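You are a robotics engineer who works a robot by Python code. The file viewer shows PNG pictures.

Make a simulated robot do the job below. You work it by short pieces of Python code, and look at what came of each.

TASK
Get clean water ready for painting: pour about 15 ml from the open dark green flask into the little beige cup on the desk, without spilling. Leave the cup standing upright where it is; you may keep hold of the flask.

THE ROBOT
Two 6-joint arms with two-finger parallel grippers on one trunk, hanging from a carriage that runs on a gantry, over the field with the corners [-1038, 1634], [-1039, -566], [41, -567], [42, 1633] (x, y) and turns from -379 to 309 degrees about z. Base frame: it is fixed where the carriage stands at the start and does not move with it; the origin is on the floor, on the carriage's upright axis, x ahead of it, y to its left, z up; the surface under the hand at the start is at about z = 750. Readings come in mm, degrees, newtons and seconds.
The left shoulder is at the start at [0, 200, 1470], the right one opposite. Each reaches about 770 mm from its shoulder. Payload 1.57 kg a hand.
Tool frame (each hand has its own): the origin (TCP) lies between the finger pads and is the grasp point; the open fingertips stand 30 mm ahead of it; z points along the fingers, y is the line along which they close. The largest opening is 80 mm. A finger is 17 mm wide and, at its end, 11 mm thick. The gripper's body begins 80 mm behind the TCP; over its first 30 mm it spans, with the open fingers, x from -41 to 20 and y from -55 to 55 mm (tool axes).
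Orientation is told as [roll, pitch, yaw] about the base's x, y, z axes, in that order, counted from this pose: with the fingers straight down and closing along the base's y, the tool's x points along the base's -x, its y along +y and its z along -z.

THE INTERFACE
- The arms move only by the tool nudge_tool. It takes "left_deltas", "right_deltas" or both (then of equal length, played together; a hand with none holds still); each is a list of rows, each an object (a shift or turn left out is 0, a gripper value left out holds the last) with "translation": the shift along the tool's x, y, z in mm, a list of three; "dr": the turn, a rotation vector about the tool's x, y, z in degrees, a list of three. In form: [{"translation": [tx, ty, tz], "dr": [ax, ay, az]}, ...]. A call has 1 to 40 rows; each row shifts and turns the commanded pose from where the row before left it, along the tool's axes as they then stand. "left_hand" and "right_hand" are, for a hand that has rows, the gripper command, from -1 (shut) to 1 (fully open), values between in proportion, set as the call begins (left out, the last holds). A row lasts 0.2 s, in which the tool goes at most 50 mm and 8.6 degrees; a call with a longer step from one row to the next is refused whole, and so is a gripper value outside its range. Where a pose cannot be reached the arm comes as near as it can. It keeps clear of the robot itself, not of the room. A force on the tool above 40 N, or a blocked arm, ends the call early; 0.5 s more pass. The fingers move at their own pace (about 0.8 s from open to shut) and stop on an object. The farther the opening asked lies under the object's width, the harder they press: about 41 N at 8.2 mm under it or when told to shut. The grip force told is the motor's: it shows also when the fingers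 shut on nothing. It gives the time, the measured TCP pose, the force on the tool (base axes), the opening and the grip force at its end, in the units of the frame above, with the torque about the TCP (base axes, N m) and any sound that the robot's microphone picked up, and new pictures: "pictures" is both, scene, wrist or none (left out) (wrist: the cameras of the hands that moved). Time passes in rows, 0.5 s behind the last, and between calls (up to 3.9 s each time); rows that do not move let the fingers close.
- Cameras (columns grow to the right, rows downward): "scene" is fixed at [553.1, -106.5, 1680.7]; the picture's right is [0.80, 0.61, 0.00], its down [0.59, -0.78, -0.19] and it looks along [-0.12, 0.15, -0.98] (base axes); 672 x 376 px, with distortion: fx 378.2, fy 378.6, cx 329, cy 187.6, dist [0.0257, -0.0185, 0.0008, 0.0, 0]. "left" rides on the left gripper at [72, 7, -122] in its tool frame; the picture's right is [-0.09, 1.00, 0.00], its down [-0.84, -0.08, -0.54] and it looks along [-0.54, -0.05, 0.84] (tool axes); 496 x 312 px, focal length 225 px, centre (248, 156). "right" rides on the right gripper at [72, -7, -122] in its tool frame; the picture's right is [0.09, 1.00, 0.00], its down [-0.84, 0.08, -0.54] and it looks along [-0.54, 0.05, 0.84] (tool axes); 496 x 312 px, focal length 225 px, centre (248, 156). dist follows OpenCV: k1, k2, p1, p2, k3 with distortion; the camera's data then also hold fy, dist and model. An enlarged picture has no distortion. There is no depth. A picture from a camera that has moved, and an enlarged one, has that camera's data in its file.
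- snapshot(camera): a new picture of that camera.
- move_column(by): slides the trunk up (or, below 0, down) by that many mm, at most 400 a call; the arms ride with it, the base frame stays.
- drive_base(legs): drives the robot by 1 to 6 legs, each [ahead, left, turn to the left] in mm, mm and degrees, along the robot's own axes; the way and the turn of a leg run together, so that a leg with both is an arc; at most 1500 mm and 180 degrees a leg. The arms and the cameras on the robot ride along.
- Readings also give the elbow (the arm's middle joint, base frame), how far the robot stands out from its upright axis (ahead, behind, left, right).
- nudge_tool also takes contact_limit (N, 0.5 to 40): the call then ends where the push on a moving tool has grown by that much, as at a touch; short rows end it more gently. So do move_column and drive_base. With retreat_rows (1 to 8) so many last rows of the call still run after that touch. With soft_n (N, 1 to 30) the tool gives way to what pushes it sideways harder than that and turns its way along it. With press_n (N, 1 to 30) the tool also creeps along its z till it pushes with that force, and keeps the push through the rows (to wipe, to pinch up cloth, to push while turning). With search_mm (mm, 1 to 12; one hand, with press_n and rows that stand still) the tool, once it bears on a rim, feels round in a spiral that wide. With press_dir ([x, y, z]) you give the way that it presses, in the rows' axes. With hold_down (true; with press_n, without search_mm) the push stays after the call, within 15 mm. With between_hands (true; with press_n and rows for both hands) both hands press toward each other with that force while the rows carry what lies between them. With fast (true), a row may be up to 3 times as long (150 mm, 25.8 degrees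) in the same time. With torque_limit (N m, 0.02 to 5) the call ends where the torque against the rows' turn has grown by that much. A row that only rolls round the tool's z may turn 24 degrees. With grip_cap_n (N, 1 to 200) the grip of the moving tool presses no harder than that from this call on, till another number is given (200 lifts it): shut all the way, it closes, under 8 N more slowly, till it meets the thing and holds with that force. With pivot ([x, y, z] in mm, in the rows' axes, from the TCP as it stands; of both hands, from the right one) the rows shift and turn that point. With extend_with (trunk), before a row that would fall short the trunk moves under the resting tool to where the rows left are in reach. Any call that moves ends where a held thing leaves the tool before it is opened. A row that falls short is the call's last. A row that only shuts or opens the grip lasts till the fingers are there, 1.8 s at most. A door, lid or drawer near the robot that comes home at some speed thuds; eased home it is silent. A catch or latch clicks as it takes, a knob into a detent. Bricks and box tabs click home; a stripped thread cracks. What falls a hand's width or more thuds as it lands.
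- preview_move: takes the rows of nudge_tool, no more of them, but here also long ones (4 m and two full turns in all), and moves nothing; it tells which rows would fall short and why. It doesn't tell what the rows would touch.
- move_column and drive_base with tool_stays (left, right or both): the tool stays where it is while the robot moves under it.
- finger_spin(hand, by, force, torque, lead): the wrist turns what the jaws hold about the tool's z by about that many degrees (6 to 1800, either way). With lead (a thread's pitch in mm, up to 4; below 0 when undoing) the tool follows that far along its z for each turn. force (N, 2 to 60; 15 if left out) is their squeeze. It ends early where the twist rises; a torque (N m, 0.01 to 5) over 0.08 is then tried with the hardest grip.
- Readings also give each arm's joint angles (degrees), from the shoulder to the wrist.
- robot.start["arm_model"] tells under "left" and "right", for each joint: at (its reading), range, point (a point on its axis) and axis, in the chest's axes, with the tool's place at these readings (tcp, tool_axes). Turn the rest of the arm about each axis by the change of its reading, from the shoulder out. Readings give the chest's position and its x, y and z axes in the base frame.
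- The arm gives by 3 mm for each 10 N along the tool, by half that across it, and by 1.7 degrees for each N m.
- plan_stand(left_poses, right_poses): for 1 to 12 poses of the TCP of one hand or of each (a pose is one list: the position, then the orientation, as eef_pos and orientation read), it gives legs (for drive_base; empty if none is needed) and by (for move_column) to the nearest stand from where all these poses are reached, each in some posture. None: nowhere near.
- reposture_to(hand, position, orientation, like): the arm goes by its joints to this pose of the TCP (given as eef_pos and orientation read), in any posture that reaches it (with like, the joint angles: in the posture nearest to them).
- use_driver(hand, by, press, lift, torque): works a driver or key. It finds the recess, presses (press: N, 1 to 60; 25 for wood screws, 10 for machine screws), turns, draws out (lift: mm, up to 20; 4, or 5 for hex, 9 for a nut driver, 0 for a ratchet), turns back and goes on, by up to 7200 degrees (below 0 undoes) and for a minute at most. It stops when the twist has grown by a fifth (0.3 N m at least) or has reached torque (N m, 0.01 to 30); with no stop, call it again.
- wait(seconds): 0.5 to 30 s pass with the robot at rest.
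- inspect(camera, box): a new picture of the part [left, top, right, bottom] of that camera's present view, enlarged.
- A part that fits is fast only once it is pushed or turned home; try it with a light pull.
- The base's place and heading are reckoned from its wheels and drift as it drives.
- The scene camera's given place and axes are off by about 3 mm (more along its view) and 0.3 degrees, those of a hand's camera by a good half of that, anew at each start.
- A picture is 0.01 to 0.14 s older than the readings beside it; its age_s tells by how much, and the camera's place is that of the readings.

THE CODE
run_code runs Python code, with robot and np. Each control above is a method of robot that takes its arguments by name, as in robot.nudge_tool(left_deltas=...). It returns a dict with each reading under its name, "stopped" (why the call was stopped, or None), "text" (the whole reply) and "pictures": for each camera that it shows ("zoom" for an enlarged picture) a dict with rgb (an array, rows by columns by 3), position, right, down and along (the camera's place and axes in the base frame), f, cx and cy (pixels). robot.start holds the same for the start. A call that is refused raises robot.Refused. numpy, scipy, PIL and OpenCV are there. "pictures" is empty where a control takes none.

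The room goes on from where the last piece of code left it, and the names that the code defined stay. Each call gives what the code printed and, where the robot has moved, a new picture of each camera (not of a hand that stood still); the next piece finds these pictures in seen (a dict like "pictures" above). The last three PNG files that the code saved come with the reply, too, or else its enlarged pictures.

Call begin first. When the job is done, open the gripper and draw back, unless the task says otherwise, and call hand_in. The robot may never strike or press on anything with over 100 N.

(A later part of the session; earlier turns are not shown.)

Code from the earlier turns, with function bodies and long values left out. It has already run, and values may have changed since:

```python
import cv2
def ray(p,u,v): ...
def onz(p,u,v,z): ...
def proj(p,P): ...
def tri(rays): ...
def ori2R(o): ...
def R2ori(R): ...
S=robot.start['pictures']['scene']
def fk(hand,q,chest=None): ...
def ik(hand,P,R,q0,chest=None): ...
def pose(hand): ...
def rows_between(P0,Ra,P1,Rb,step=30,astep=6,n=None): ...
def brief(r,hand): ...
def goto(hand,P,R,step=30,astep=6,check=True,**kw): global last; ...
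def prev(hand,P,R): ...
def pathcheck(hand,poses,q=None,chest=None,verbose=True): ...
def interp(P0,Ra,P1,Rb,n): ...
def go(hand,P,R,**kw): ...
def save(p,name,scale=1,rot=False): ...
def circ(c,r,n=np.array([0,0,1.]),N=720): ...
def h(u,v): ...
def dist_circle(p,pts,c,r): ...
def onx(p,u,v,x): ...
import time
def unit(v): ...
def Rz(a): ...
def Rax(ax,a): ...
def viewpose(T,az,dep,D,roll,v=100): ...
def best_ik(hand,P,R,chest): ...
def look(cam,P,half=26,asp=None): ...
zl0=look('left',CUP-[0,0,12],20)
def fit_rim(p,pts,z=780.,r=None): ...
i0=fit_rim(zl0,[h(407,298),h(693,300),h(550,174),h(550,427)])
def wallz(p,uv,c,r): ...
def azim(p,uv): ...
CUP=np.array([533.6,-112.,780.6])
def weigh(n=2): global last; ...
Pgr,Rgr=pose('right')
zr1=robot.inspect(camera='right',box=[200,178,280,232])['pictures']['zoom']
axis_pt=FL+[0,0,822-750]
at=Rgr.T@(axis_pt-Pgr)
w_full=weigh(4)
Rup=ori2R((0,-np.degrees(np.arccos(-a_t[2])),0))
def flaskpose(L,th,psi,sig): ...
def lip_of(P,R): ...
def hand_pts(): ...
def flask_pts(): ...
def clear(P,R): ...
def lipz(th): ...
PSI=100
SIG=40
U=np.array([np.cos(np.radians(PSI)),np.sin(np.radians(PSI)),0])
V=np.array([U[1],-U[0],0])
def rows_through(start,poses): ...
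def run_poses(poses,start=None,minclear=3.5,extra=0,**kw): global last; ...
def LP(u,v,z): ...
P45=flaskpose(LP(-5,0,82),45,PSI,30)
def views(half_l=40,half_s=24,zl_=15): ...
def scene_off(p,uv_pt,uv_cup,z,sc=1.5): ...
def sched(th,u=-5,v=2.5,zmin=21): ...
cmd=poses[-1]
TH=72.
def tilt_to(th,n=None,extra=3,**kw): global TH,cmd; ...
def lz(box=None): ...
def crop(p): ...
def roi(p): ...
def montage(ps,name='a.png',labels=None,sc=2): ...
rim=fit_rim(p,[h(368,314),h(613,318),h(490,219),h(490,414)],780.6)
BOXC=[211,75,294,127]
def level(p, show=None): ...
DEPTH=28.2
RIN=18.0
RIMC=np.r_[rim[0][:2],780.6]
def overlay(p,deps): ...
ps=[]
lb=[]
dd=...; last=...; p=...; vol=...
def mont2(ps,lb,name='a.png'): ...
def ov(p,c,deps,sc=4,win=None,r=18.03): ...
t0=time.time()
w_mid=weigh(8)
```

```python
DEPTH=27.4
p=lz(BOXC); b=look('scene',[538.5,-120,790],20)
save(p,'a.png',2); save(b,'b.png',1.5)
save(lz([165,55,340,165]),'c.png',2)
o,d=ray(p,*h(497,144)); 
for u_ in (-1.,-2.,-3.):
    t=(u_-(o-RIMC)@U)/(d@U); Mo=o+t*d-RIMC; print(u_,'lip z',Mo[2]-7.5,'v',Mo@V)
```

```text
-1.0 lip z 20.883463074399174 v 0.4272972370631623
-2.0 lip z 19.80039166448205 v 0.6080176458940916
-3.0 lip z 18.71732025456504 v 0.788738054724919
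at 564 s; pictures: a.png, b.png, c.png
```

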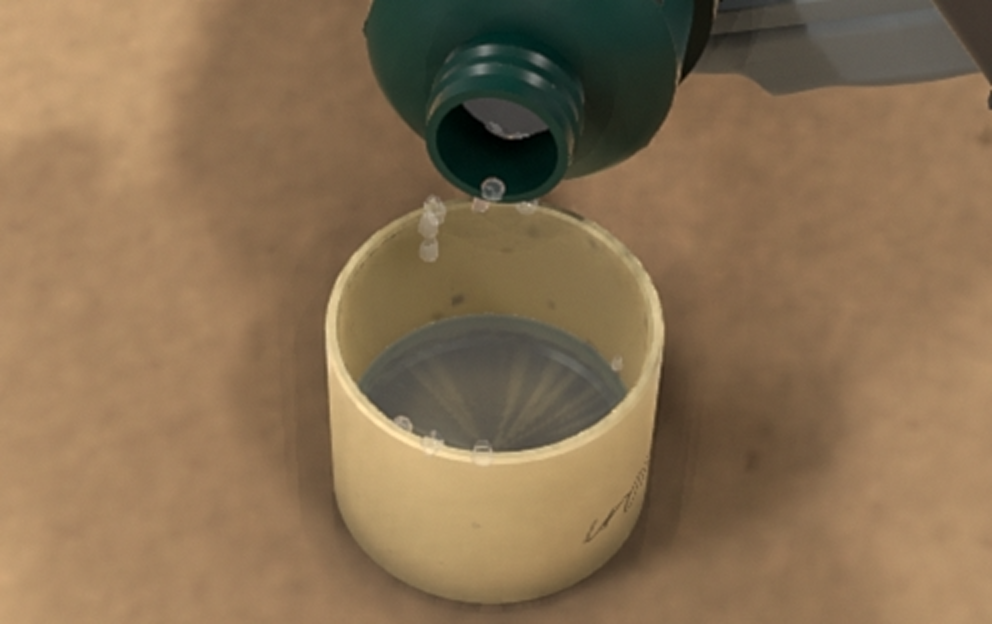

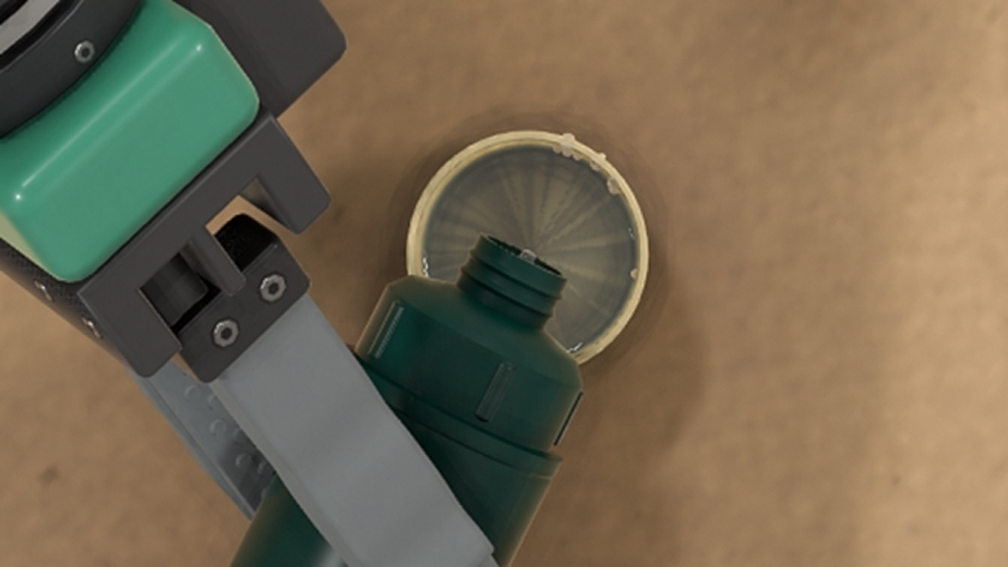

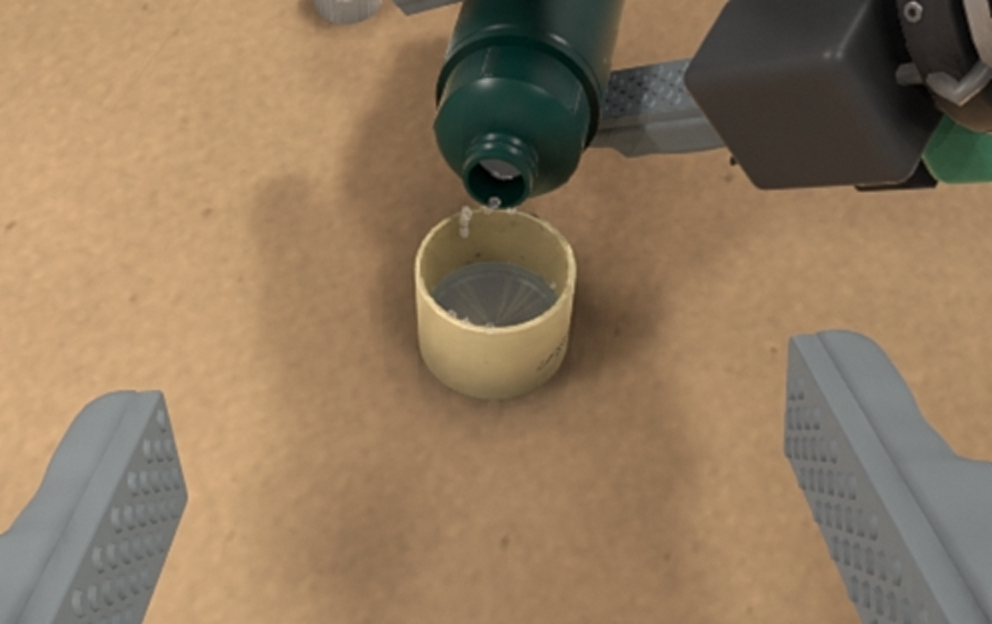

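```python
UU,VV,ZMIN=-0.2,-0.8,14.0
tilt_to(87.7,n=6,extra=0,minclear=1)
ps=[];lb=[];vols=[]
def back():
    global ZMIN
    ZMIN=18.5; tilt_to(TH-4,n=3,extra=3,minclear=1)
done=False
for i in range(30):
    p=lz(BOXC); dd,vol=level(p); ps.append(p); lb.append(f'{vol:.1f}'); vols.append(vol); print(last['t'],round(dd,1),round(vol,1))
    if vol>15.0 and (len(vols)>1 and vols[-2]>13.5):
        back(); done=True; break
    if i>8 and abs(vols[-1]-vols[-6])<0.15: break
    last=robot.wait(seconds=0.5)
last=robot.wait(seconds=2)
p=lz(BOXC); print('end',done,level(p))
idx=np.linspace(0,len(ps)-1,6).astype(int)
mont2([ps[i] for i in idx],[lb[i] for i in idx])
save(p,'b.png',2); b=look('scene',[538.5,-120,790],20); save(b,'c.png',1.5)
```

```text
t 565.1 lip-cup u,v,z [ 0.14  0.61 16.42] tilt 87.57 psi 100.1 clear [26.84  2.12 12.49 29.46] gap 39.6 []
565.1 19.5 8.0
565.7 19.4 8.1
566.2 19.5 8.0
566.7 19.0 8.6
567.2 19.1 8.4
567.7 19.0 8.6
568.2 19.1 8.4
568.7 19.0 8.6
569.2 19.0 8.6
569.8 19.1 8.4
end False (np.float64(19.10000000000002), np.float64(8.448370964033652))
at 572 s; pictures: scene, a.png, b.png, c.png
```

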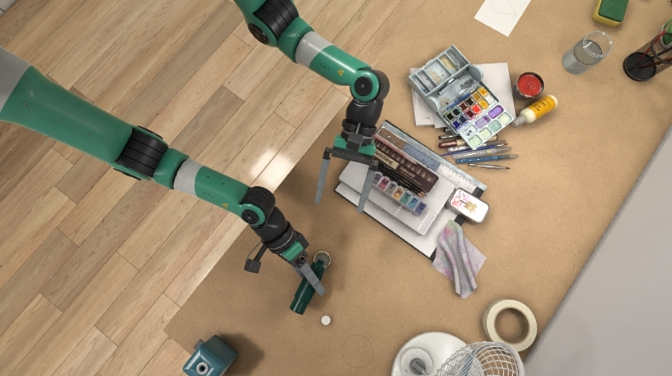

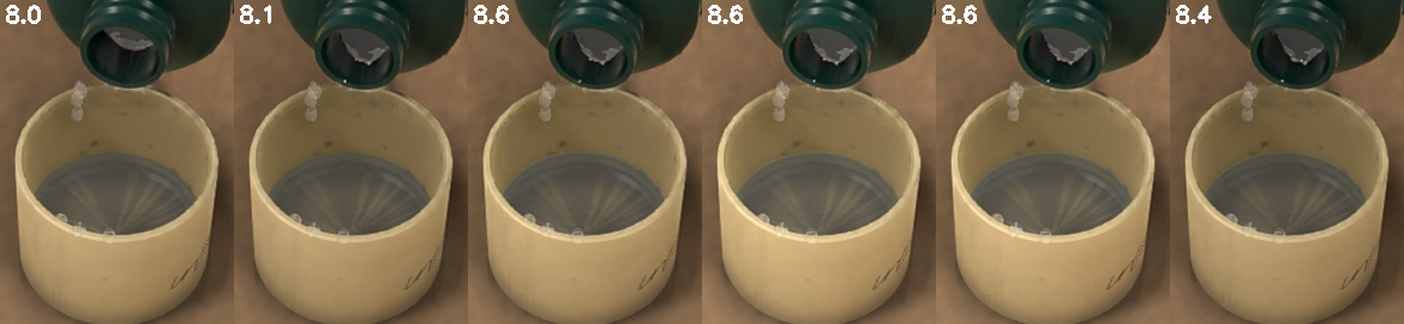

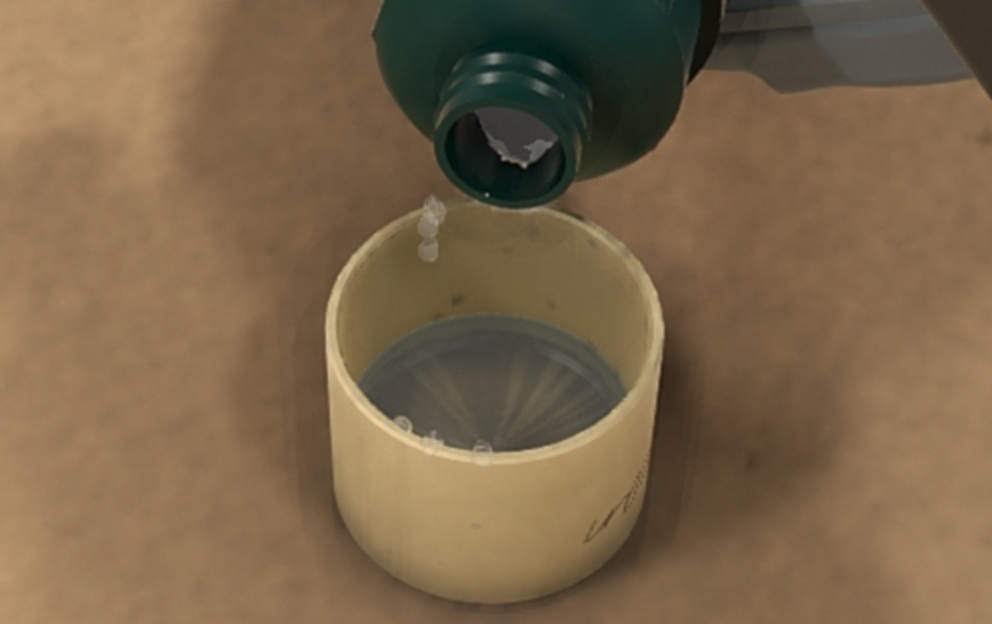

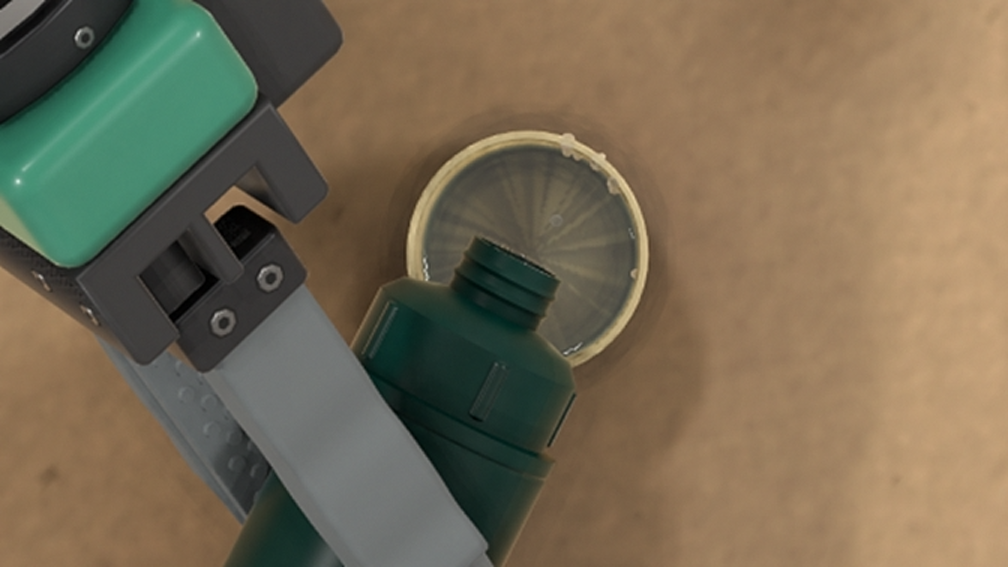

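```python
ps=[];lb=[];vols=[];done=False;since=99
for i in range(70):
    p=lz(BOXC); dd,vol=level(p); ps.append(p); lb.append(f'{vol:.1f}'); vols.append(vol); print(last['t'],TH,round(dd,1),round(vol,1))
    if vol>15.0 and (len(vols)>1 and vols[-2]>13.0):
        back(); done=True; break
    stalled = since>=5 and (len(vols)<5 or vols[-1]-vols[-5]<0.35)
    if stalled:
        if vol>14.2 or TH>89.6: break
        tilt_to(TH+0.4,n=2,extra=0,minclear=1); since=0
    else:
        last=robot.wait(seconds=0.5); since+=1
last=robot.wait(seconds=2)
p=lz(BOXC); print('end',done,level(p))
idx=np.linspace(0,len(ps)-1,6).astype(int)
mont2([ps[i] for i in idx],[lb[i] for i in idx])
save(p,'b.png',2); b=look('scene',[538.5,-120,790],20); save(b,'c.png',1.5)
```

```text
571.8 87.7 19.1 8.4
t 572.6 lip-cup u,v,z [ 0.34  0.65 15.48] tilt 88.14 psi 100.1 clear [28.06  2.19 12.71 30.34] gap 39.6 []
572.6 88.10000000000001 18.9 8.7
573.2 88.10000000000001 18.7 8.9
573.8 88.10000000000001 17.8 9.8
574.5 88.10000000000001 16.9 10.7
575.1 88.10000000000001 16.1 11.5
575.7 88.10000000000001 15.3 12.3
576.4 88.10000000000001 14.9 12.7
577.0 88.10000000000001 14.8 12.8
577.6 88.10000000000001 14.6 13.0
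578.1 88.10000000000001 14.6 13.0
578.6 88.10000000000001 14.0 13.6
579.1 88.10000000000001 14.1 13.5
579.6 88.10000000000001 14.1 13.5
580.2 88.10000000000001 14.2 13.4
580.7 88.10000000000001 14.1 13.5
t 581.1 lip-cup u,v,z [ 0.34  0.65 15.58] tilt 88.14 psi 100.1 clear [28.76  2.33 13.1  30.49] gap 39.3 []
581.1 88.50000000000001 14.2 13.4
581.6 88.50000000000001 14.2 13.4
582.1 88.50000000000001 14.3 13.3
582.6 88.50000000000001 14.2 13.4
583.1 88.50000000000001 14.2 13.4
583.7 88.50000000000001 14.2 13.4
t 584.3 lip-cup u,v,z [ 1.22  0.43 14.81] tilt 88.49 psi 100.2 clear [29.45  2.47 13.49 30.64] gap 39.3 []
584.3 88.90000000000002 14.1 13.5
584.9 88.90000000000002 14.1 13.5
585.6 88.90000000000002 13.6 14.0
586.2 88.90000000000002 13.6 14.0
586.8 88.90000000000002 13.3 14.4
587.4 88.90000000000002 13.0 14.7
588.1 88.90000000000002 12.6 15.1
t 589.6 lip-cup u,v,z [ 1.44  0.04 19.21] tilt 84.95 psi 100.4 clear [27.17  3.57 13.89 29.16] gap 39.3 []
end True (np.float64(12.000000000000012), np.float64(15.675290704351617))
at 592 s; pictures: scene, a.png, b.png, c.png
```

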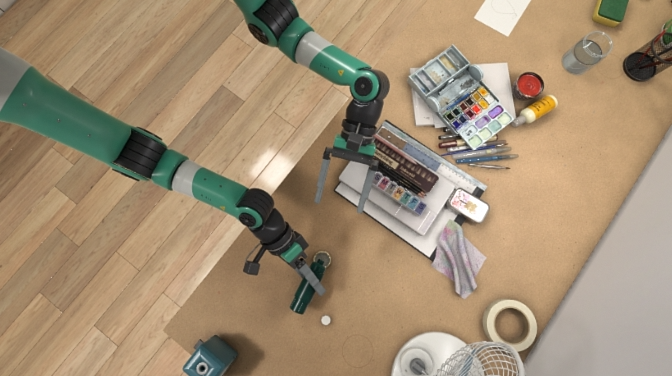

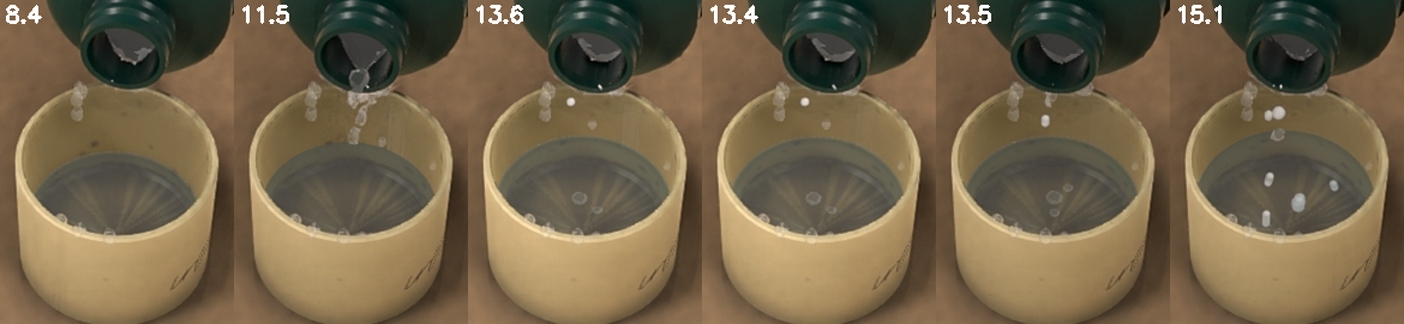

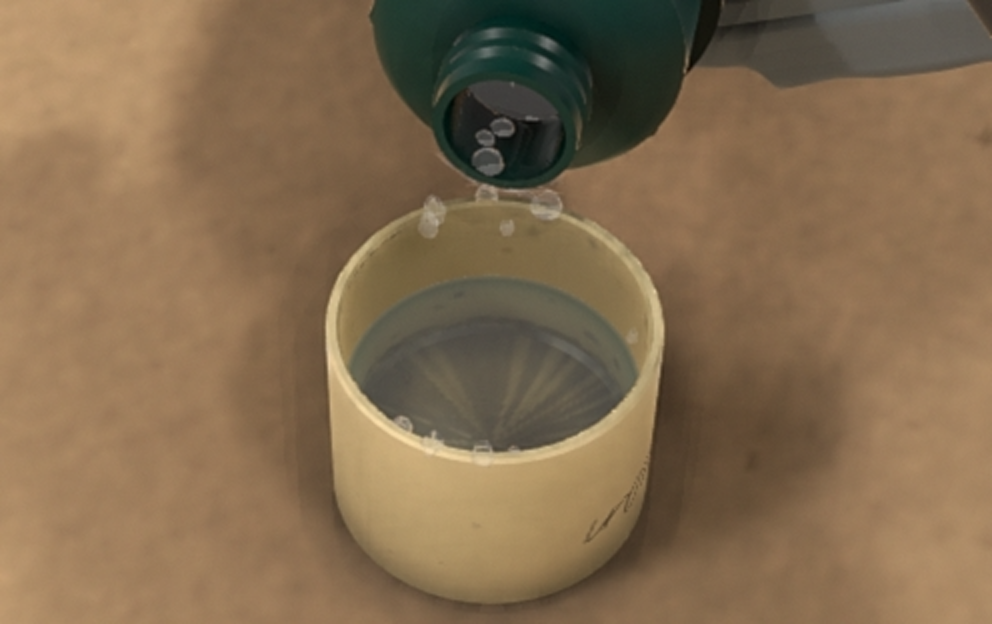

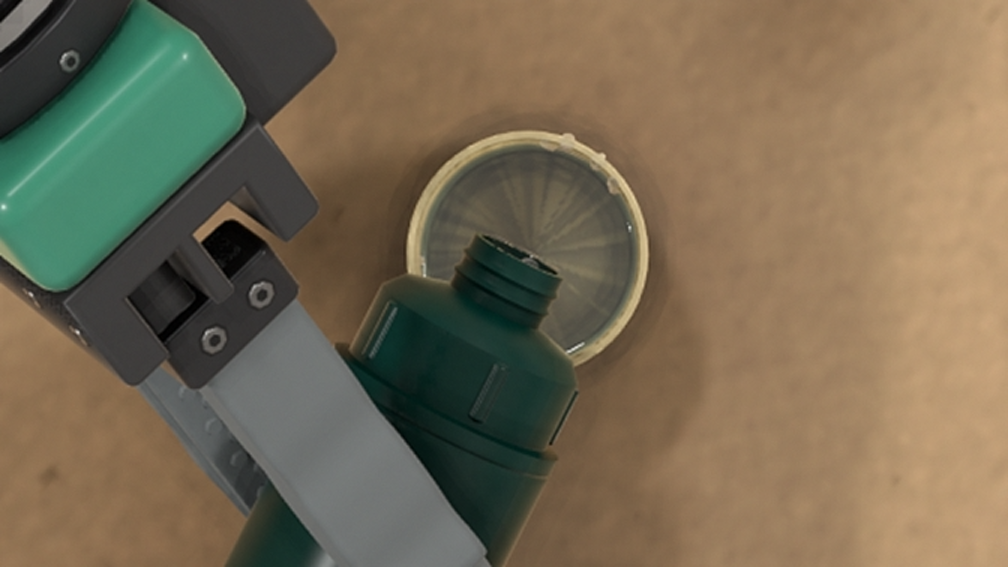

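```python
ZMIN=24
tilt_to(79,n=10,extra=3,minclear=2)
w_end=weigh(8)
print('poured by weight',(w_end[:,2].mean()-w_full[:,2].mean())/9.81*1000, 'since mid',(w_end[:,2].mean()-w_mid[:,2].mean())/9.81*1000)
p=lz(BOXC); print(level(p)); save(overlay(p,[(0,(255,0,0)),(DEPTH-14.7,(0,255,0))]),'a.png')
```

```text
t 594.3 lip-cup u,v,z [ 0.73  1.29 24.86] tilt 78.82 psi 100.1 clear [19.88  6.04 14.38 26.52] gap 39.3 []
mean force [-0.66 -0.7  -0.69 -0.66 -0.66 -0.72 -0.69 -0.7 ] [0.012, 0.0, -0.685]
poured by weight 15.035677879714573 since mid 8.537206931702354
(np.float64(12.100000000000012), np.float64(15.573503102375309))
at 834 s; pictures: scene, right, a.png
```

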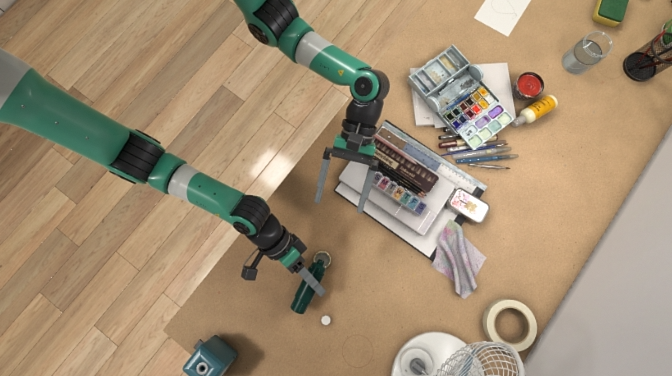

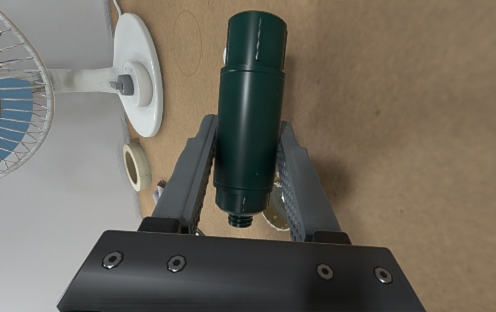

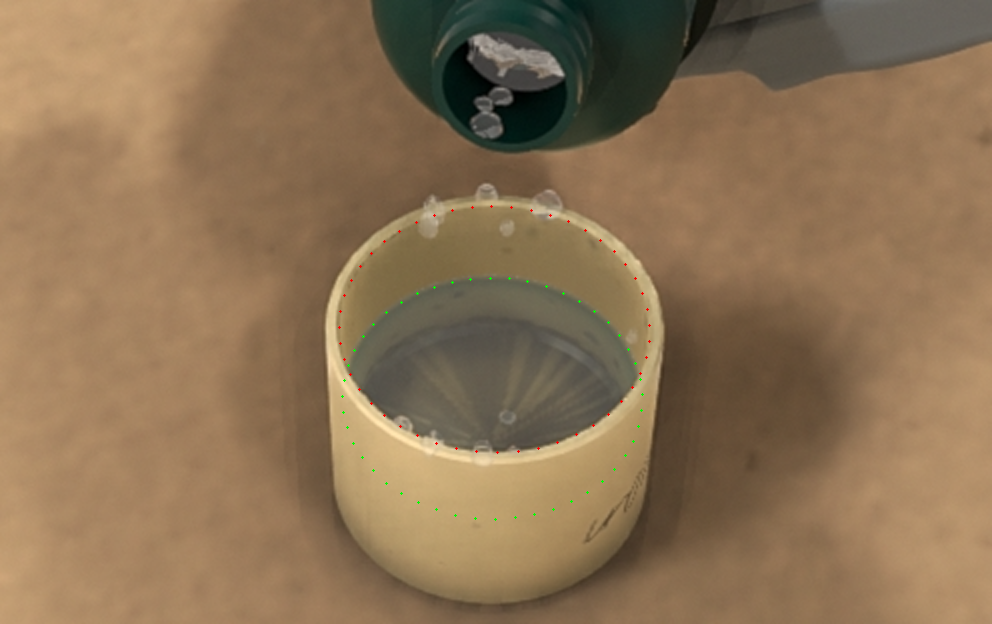

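```python
def sched2(th,u=-2,v=0):
    z=max(25,750+13+127*np.cos(np.radians(th))+10.5*np.sin(np.radians(th))-CUP[2])
    return flaskpose(LP(u,v,z),th,PSI,SIG)
poses=interp(*cmd,*sched2(76),4)+[sched2(t) for t in np.linspace(76,63,14)[1:]]
poses+=interp(*poses[-1],*P45,14)
run_poses(poses,start=cmd); cmd=poses[-1]
Pdown=axis_pt-Rup@at
poses=interp(*cmd,Pdown+[0,0,25],Rup,34)
run_poses(poses,start=cmd,extra=2,pictures='both'); cmd=poses[-1]
brief(last,'right'); print(Pdown,Pgr)
zr3=robot.inspect(camera='right',box=[200,178,280,232])['pictures']['zoom']
save(np.hstack([zr1['rgb'],zr3['rgb']]),'a.png')
```

```text
t 840.9 lip-cup u,v,z [-5.83  2.48 83.66] tilt 45.15 psi 100.0 clear [12.81  7.26 12.64 13.68] gap 39.3 []
t 848.2 lip-cup u,v,z [-153.17  -23.57  121.89] tilt 0.04 psi -89.3 clear [13.65 37.32 44.4  23.58] gap 39.3 []
right t 848.2 pos [529.6, -259.4, 850.9] ori [0.1, -65.7, -0.1] F [-0.4, 0.2, -0.7] gap 39.3 grip 18.6 q [10.4, 11.8, 0.0, 77.7, 22.2, -25.8, -24.4] chest [0.8, -0.8, 1269.0] stopped None
[ 529.2 -259.5  825.2] [ 529.2 -259.6  825.2]
at 848 s; pictures: scene, right, a.png
```

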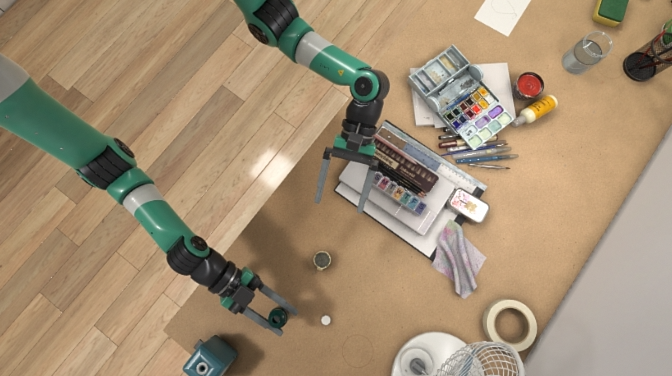

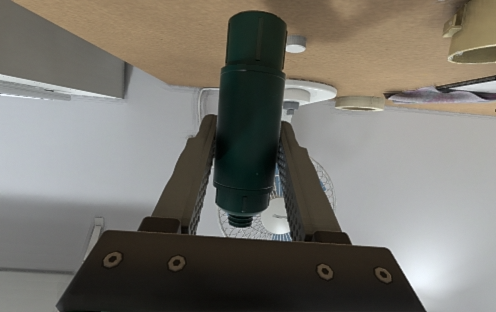

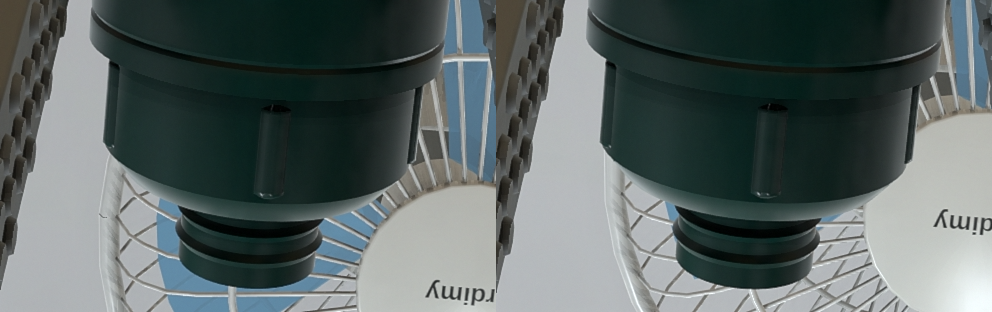

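```python
dn=Rup.T@np.array([0,0,-1.])
last=robot.nudge_tool(right_deltas=[{'translation':(dn*4).tolist()}]*5,contact_limit=4); brief(last,'right')
if not last['stopped']:
    last=robot.nudge_tool(right_deltas=[{'translation':(dn*0.5).tolist()}]*18,contact_limit=2.5); brief(last,'right')
last=robot.wait(seconds=2); brief(last,'right'); print(last['right_mean force'],last['right_torque'])
```

```text
right t 849.7 pos [531.3, -261.0, 831.4] ori [0.1, -65.7, -0.2] F [0.0, 0.6, -0.4] gap 39.3 grip 19.0 q [10.4, 13.0, 0.0, 71.0, 27.5, -20.8, -30.2] chest [0.8, -0.8, 1269.0] stopped None
right t 853.4 pos [530.9, -258.4, 824.1] ori [0.0, -65.7, 0.0] F [0.8, 0.4, 0.1] gap 39.3 grip 19.1 q [10.3, 13.2, 0.0, 69.2, 29.2, -19.4, -32.1] chest [0.9, -0.8, 1269.0] stopped stopped in row 16 (right hand): the force on the tool changed by as much as was asked; the commanded pose now lies on the row's line, as far along as the tool got
right t 855.4 pos [530.9, -258.4, 824.1] ori [0.0, -65.7, 0.0] F [-0.6, 0.5, 0.4] gap 39.3 grip 18.9 q [10.3, 13.2, 0.0, 69.2, 29.3, -19.4, -32.1] chest [0.8, -0.8, 1269.0] stopped None
[-0.02, -0.07, 0.2] [0.03, 0.0, -0.02]
at 855 s; pictures: scene, right
```

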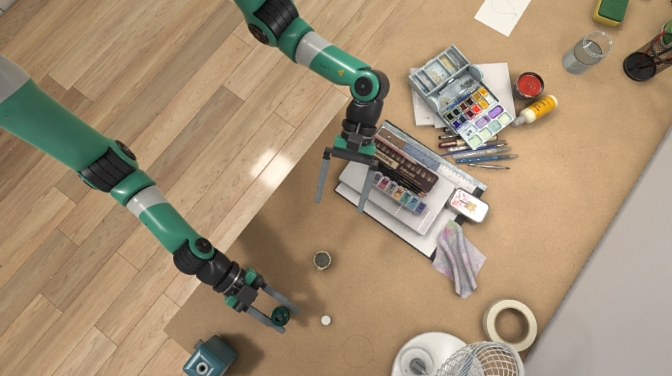

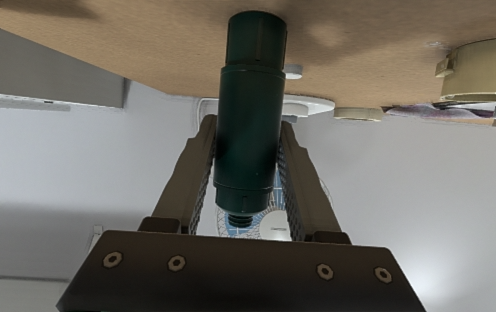

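```python
last=robot.nudge_tool(right_deltas=[{}]*4,right_hand=0.2); brief(last,'right')
last=robot.nudge_tool(right_deltas=[{}]*4,right_hand=1); brief(last,'right')
zd=robot.inspect(camera='right',box=[400,20,496,80])['pictures']['zoom']
P,R=pose('right')
go('right',P+[-75,0,8],R,step=8,contact_limit=5,pictures='both')
save(zd,'a.png',2)
save(look('scene',[538.5,-120,770],22),'b.png',1.5)
save(lz([196,66,310,138]),'c.png',2)
```

```text
right t 856.5 pos [530.9, -258.4, 824.1] ori [0.0, -65.7, 0.0] F [-0.1, 0.2, -0.7] gap 48.6 grip 0.1 q [10.3, 13.2, 0.0, 69.2, 29.3, -19.3, -32.1] chest [0.8, -0.8, 1269.0] stopped None
right t 858.0 pos [530.9, -258.4, 824.1] ori [0.0, -65.7, 0.0] F [-0.2, 0.9, 0.3] gap 80.3 grip 0.0 q [10.3, 13.2, 0.0, 69.2, 29.3, -19.3, -32.1] chest [0.8, -0.8, 1269.0] stopped None
worst 0.0 min [ 10.35  -2.02   0.    71.53  27.35 -25.88 -31.39] max [ 13.06  11.56   0.    90.32  28.56 -20.02 -30.21] end [ 13.06  -2.02   0.    90.32  28.14 -25.88 -31.15]
right t 861.4 pos [456.3, -259.3, 834.7] ori [0.0, -65.7, 0.0] F [-0.2, -0.8, 0.7] gap 80.3 grip 0.1 q [13.4, -1.8, 0.0, 90.5, 28.3, -26.3, -31.4] chest [0.7, -0.8, 1269.0] stopped None
at 861 s; pictures: scene, right, a.png, b.png, c.png
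```

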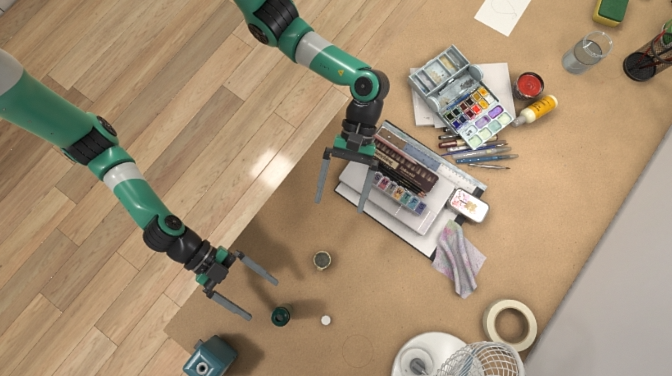

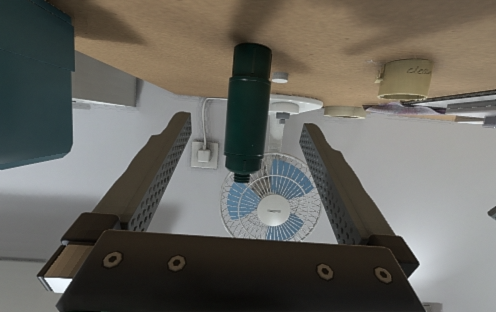

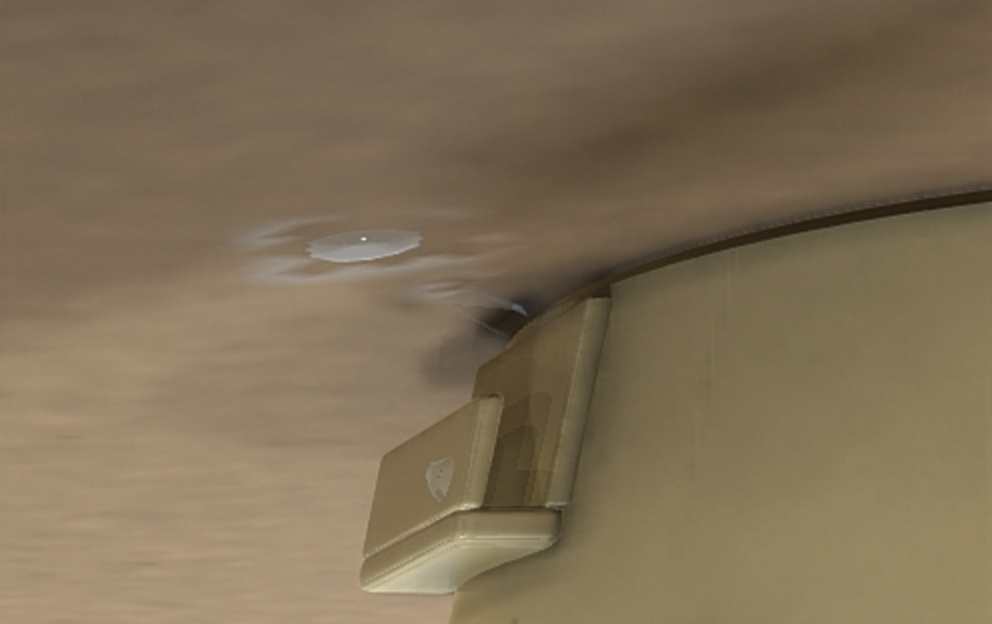

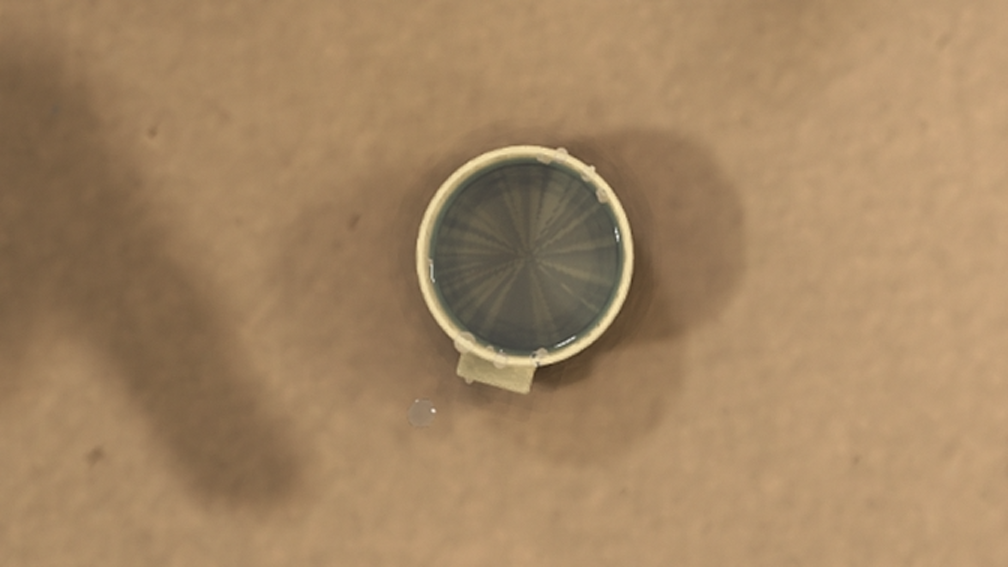

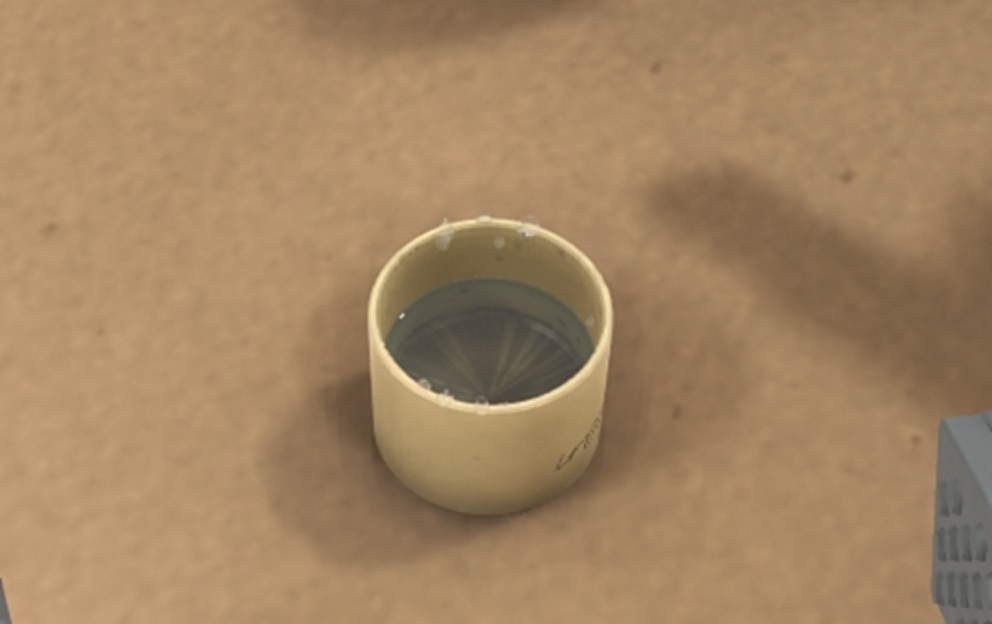

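```python
print('level',level(lz(BOXC)))
P,R=pose('right')
go('right',P+[-30,0,10],R,step=8,contact_limit=5)
last=robot.move_column(by=150); brief(last,'right'); brief(last,'left')
last=robot.wait(seconds=2)
save(robot.inspect(camera='scene',box=[240,235,400,340])['pictures']['zoom'],'a.png',1.5)
save(look('left',[535,-180,790],60),'b.png',2)
s_=robot.snapshot(camera='scene')['pictures']['scene']
save(np.vstack([S['rgb'],s_['rgb']]),'c.png')
```

```text
level (np.float64(12.100000000000012), np.float64(15.573503102375309))
worst 0.0 min [ 13.39  -7.73   0.    91.79  27.83 -29.65 -31.42] max [ 14.96  -2.56   0.    99.28  28.38 -26.86 -30.81] end [ 14.96  -7.73   0.    99.28  28.38 -29.65 -31.42]
right t 863.2 pos [424.1, -259.5, 843.8] ori [0.0, -65.7, -0.1] F [-0.4, 0.5, 0.1] gap 80.3 grip 0.0 q [15.1, -7.8, 0.0, 99.0, 28.8, -29.4, -31.9] chest [0.8, -0.8, 1269.0] stopped None
right t 865.6 pos [426.0, -259.7, 992.4] ori [0.0, -65.7, 0.0] F [-0.3, -0.7, -0.5] gap 80.3 grip 0.1 q [15.1, -7.8, 0.0, 99.0, 28.9, -29.4, -32.0] chest [-0.0, -0.0, 1418.3] stopped None
left t 865.6 pos [484.9, 20.5, 1053.4] ori [8.9, 58.4, 122.3] F [-0.4, -0.4, -0.1] gap 80.1 grip 0.0 q [-0.2, 28.8, 0.0, 69.6, -125.2, 76.0, -65.5] chest [-0.0, -0.0, 1418.3] stopped None
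at 868 s; pictures: scene, right, left, a.png, b.png, c.png
```

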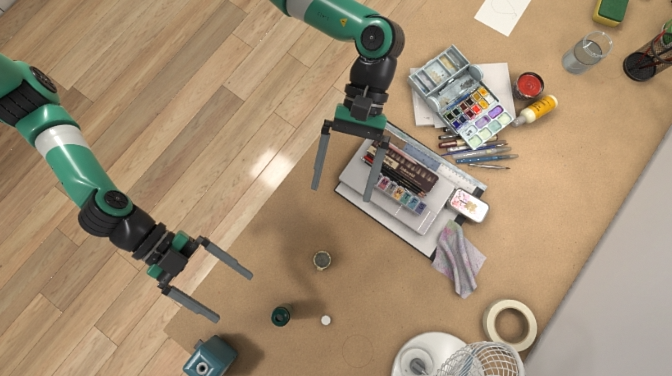

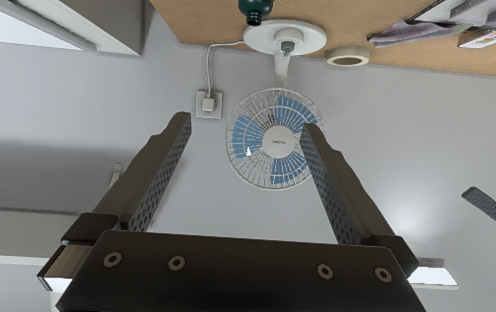

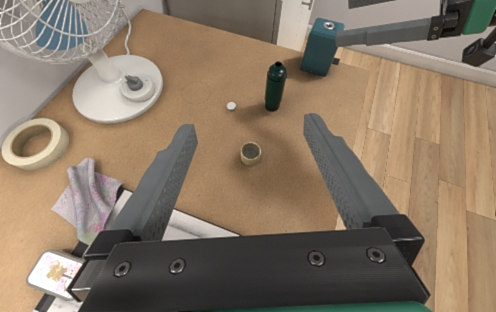

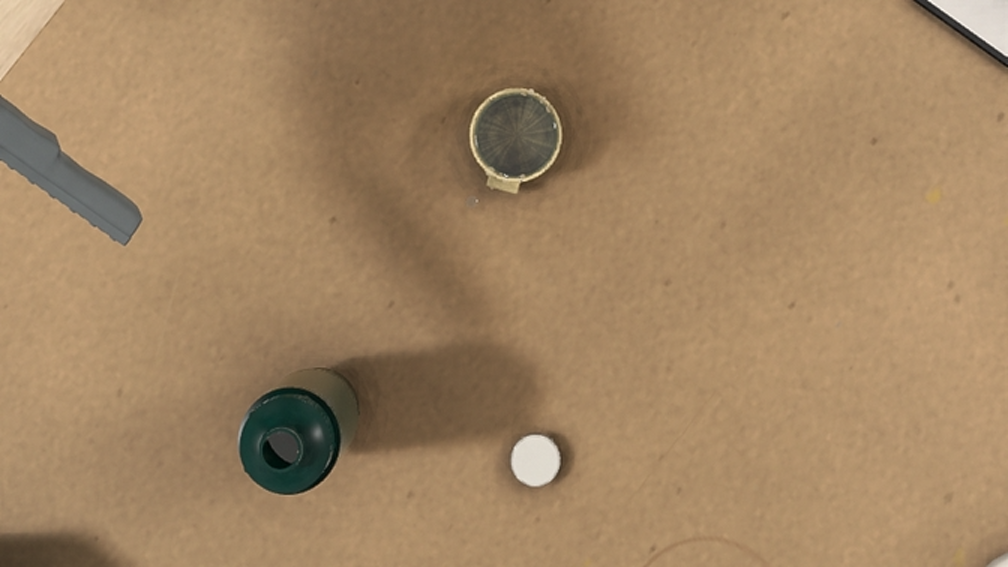

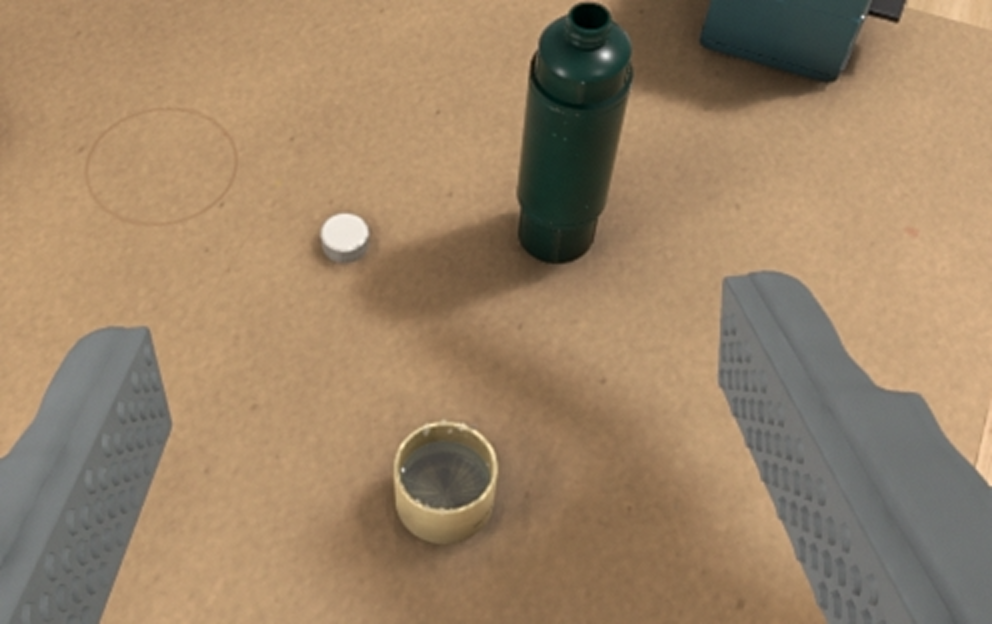

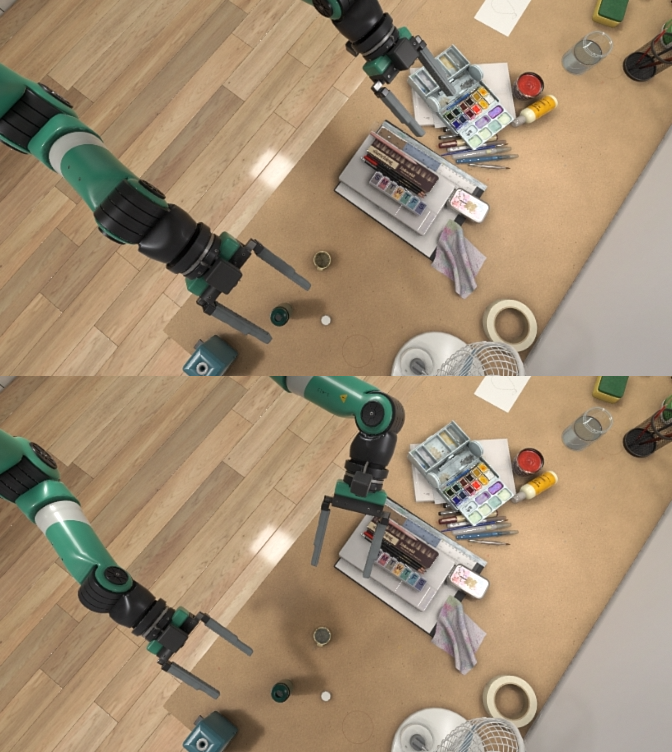

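Request:
hand_in()

```text
Handed in.
```

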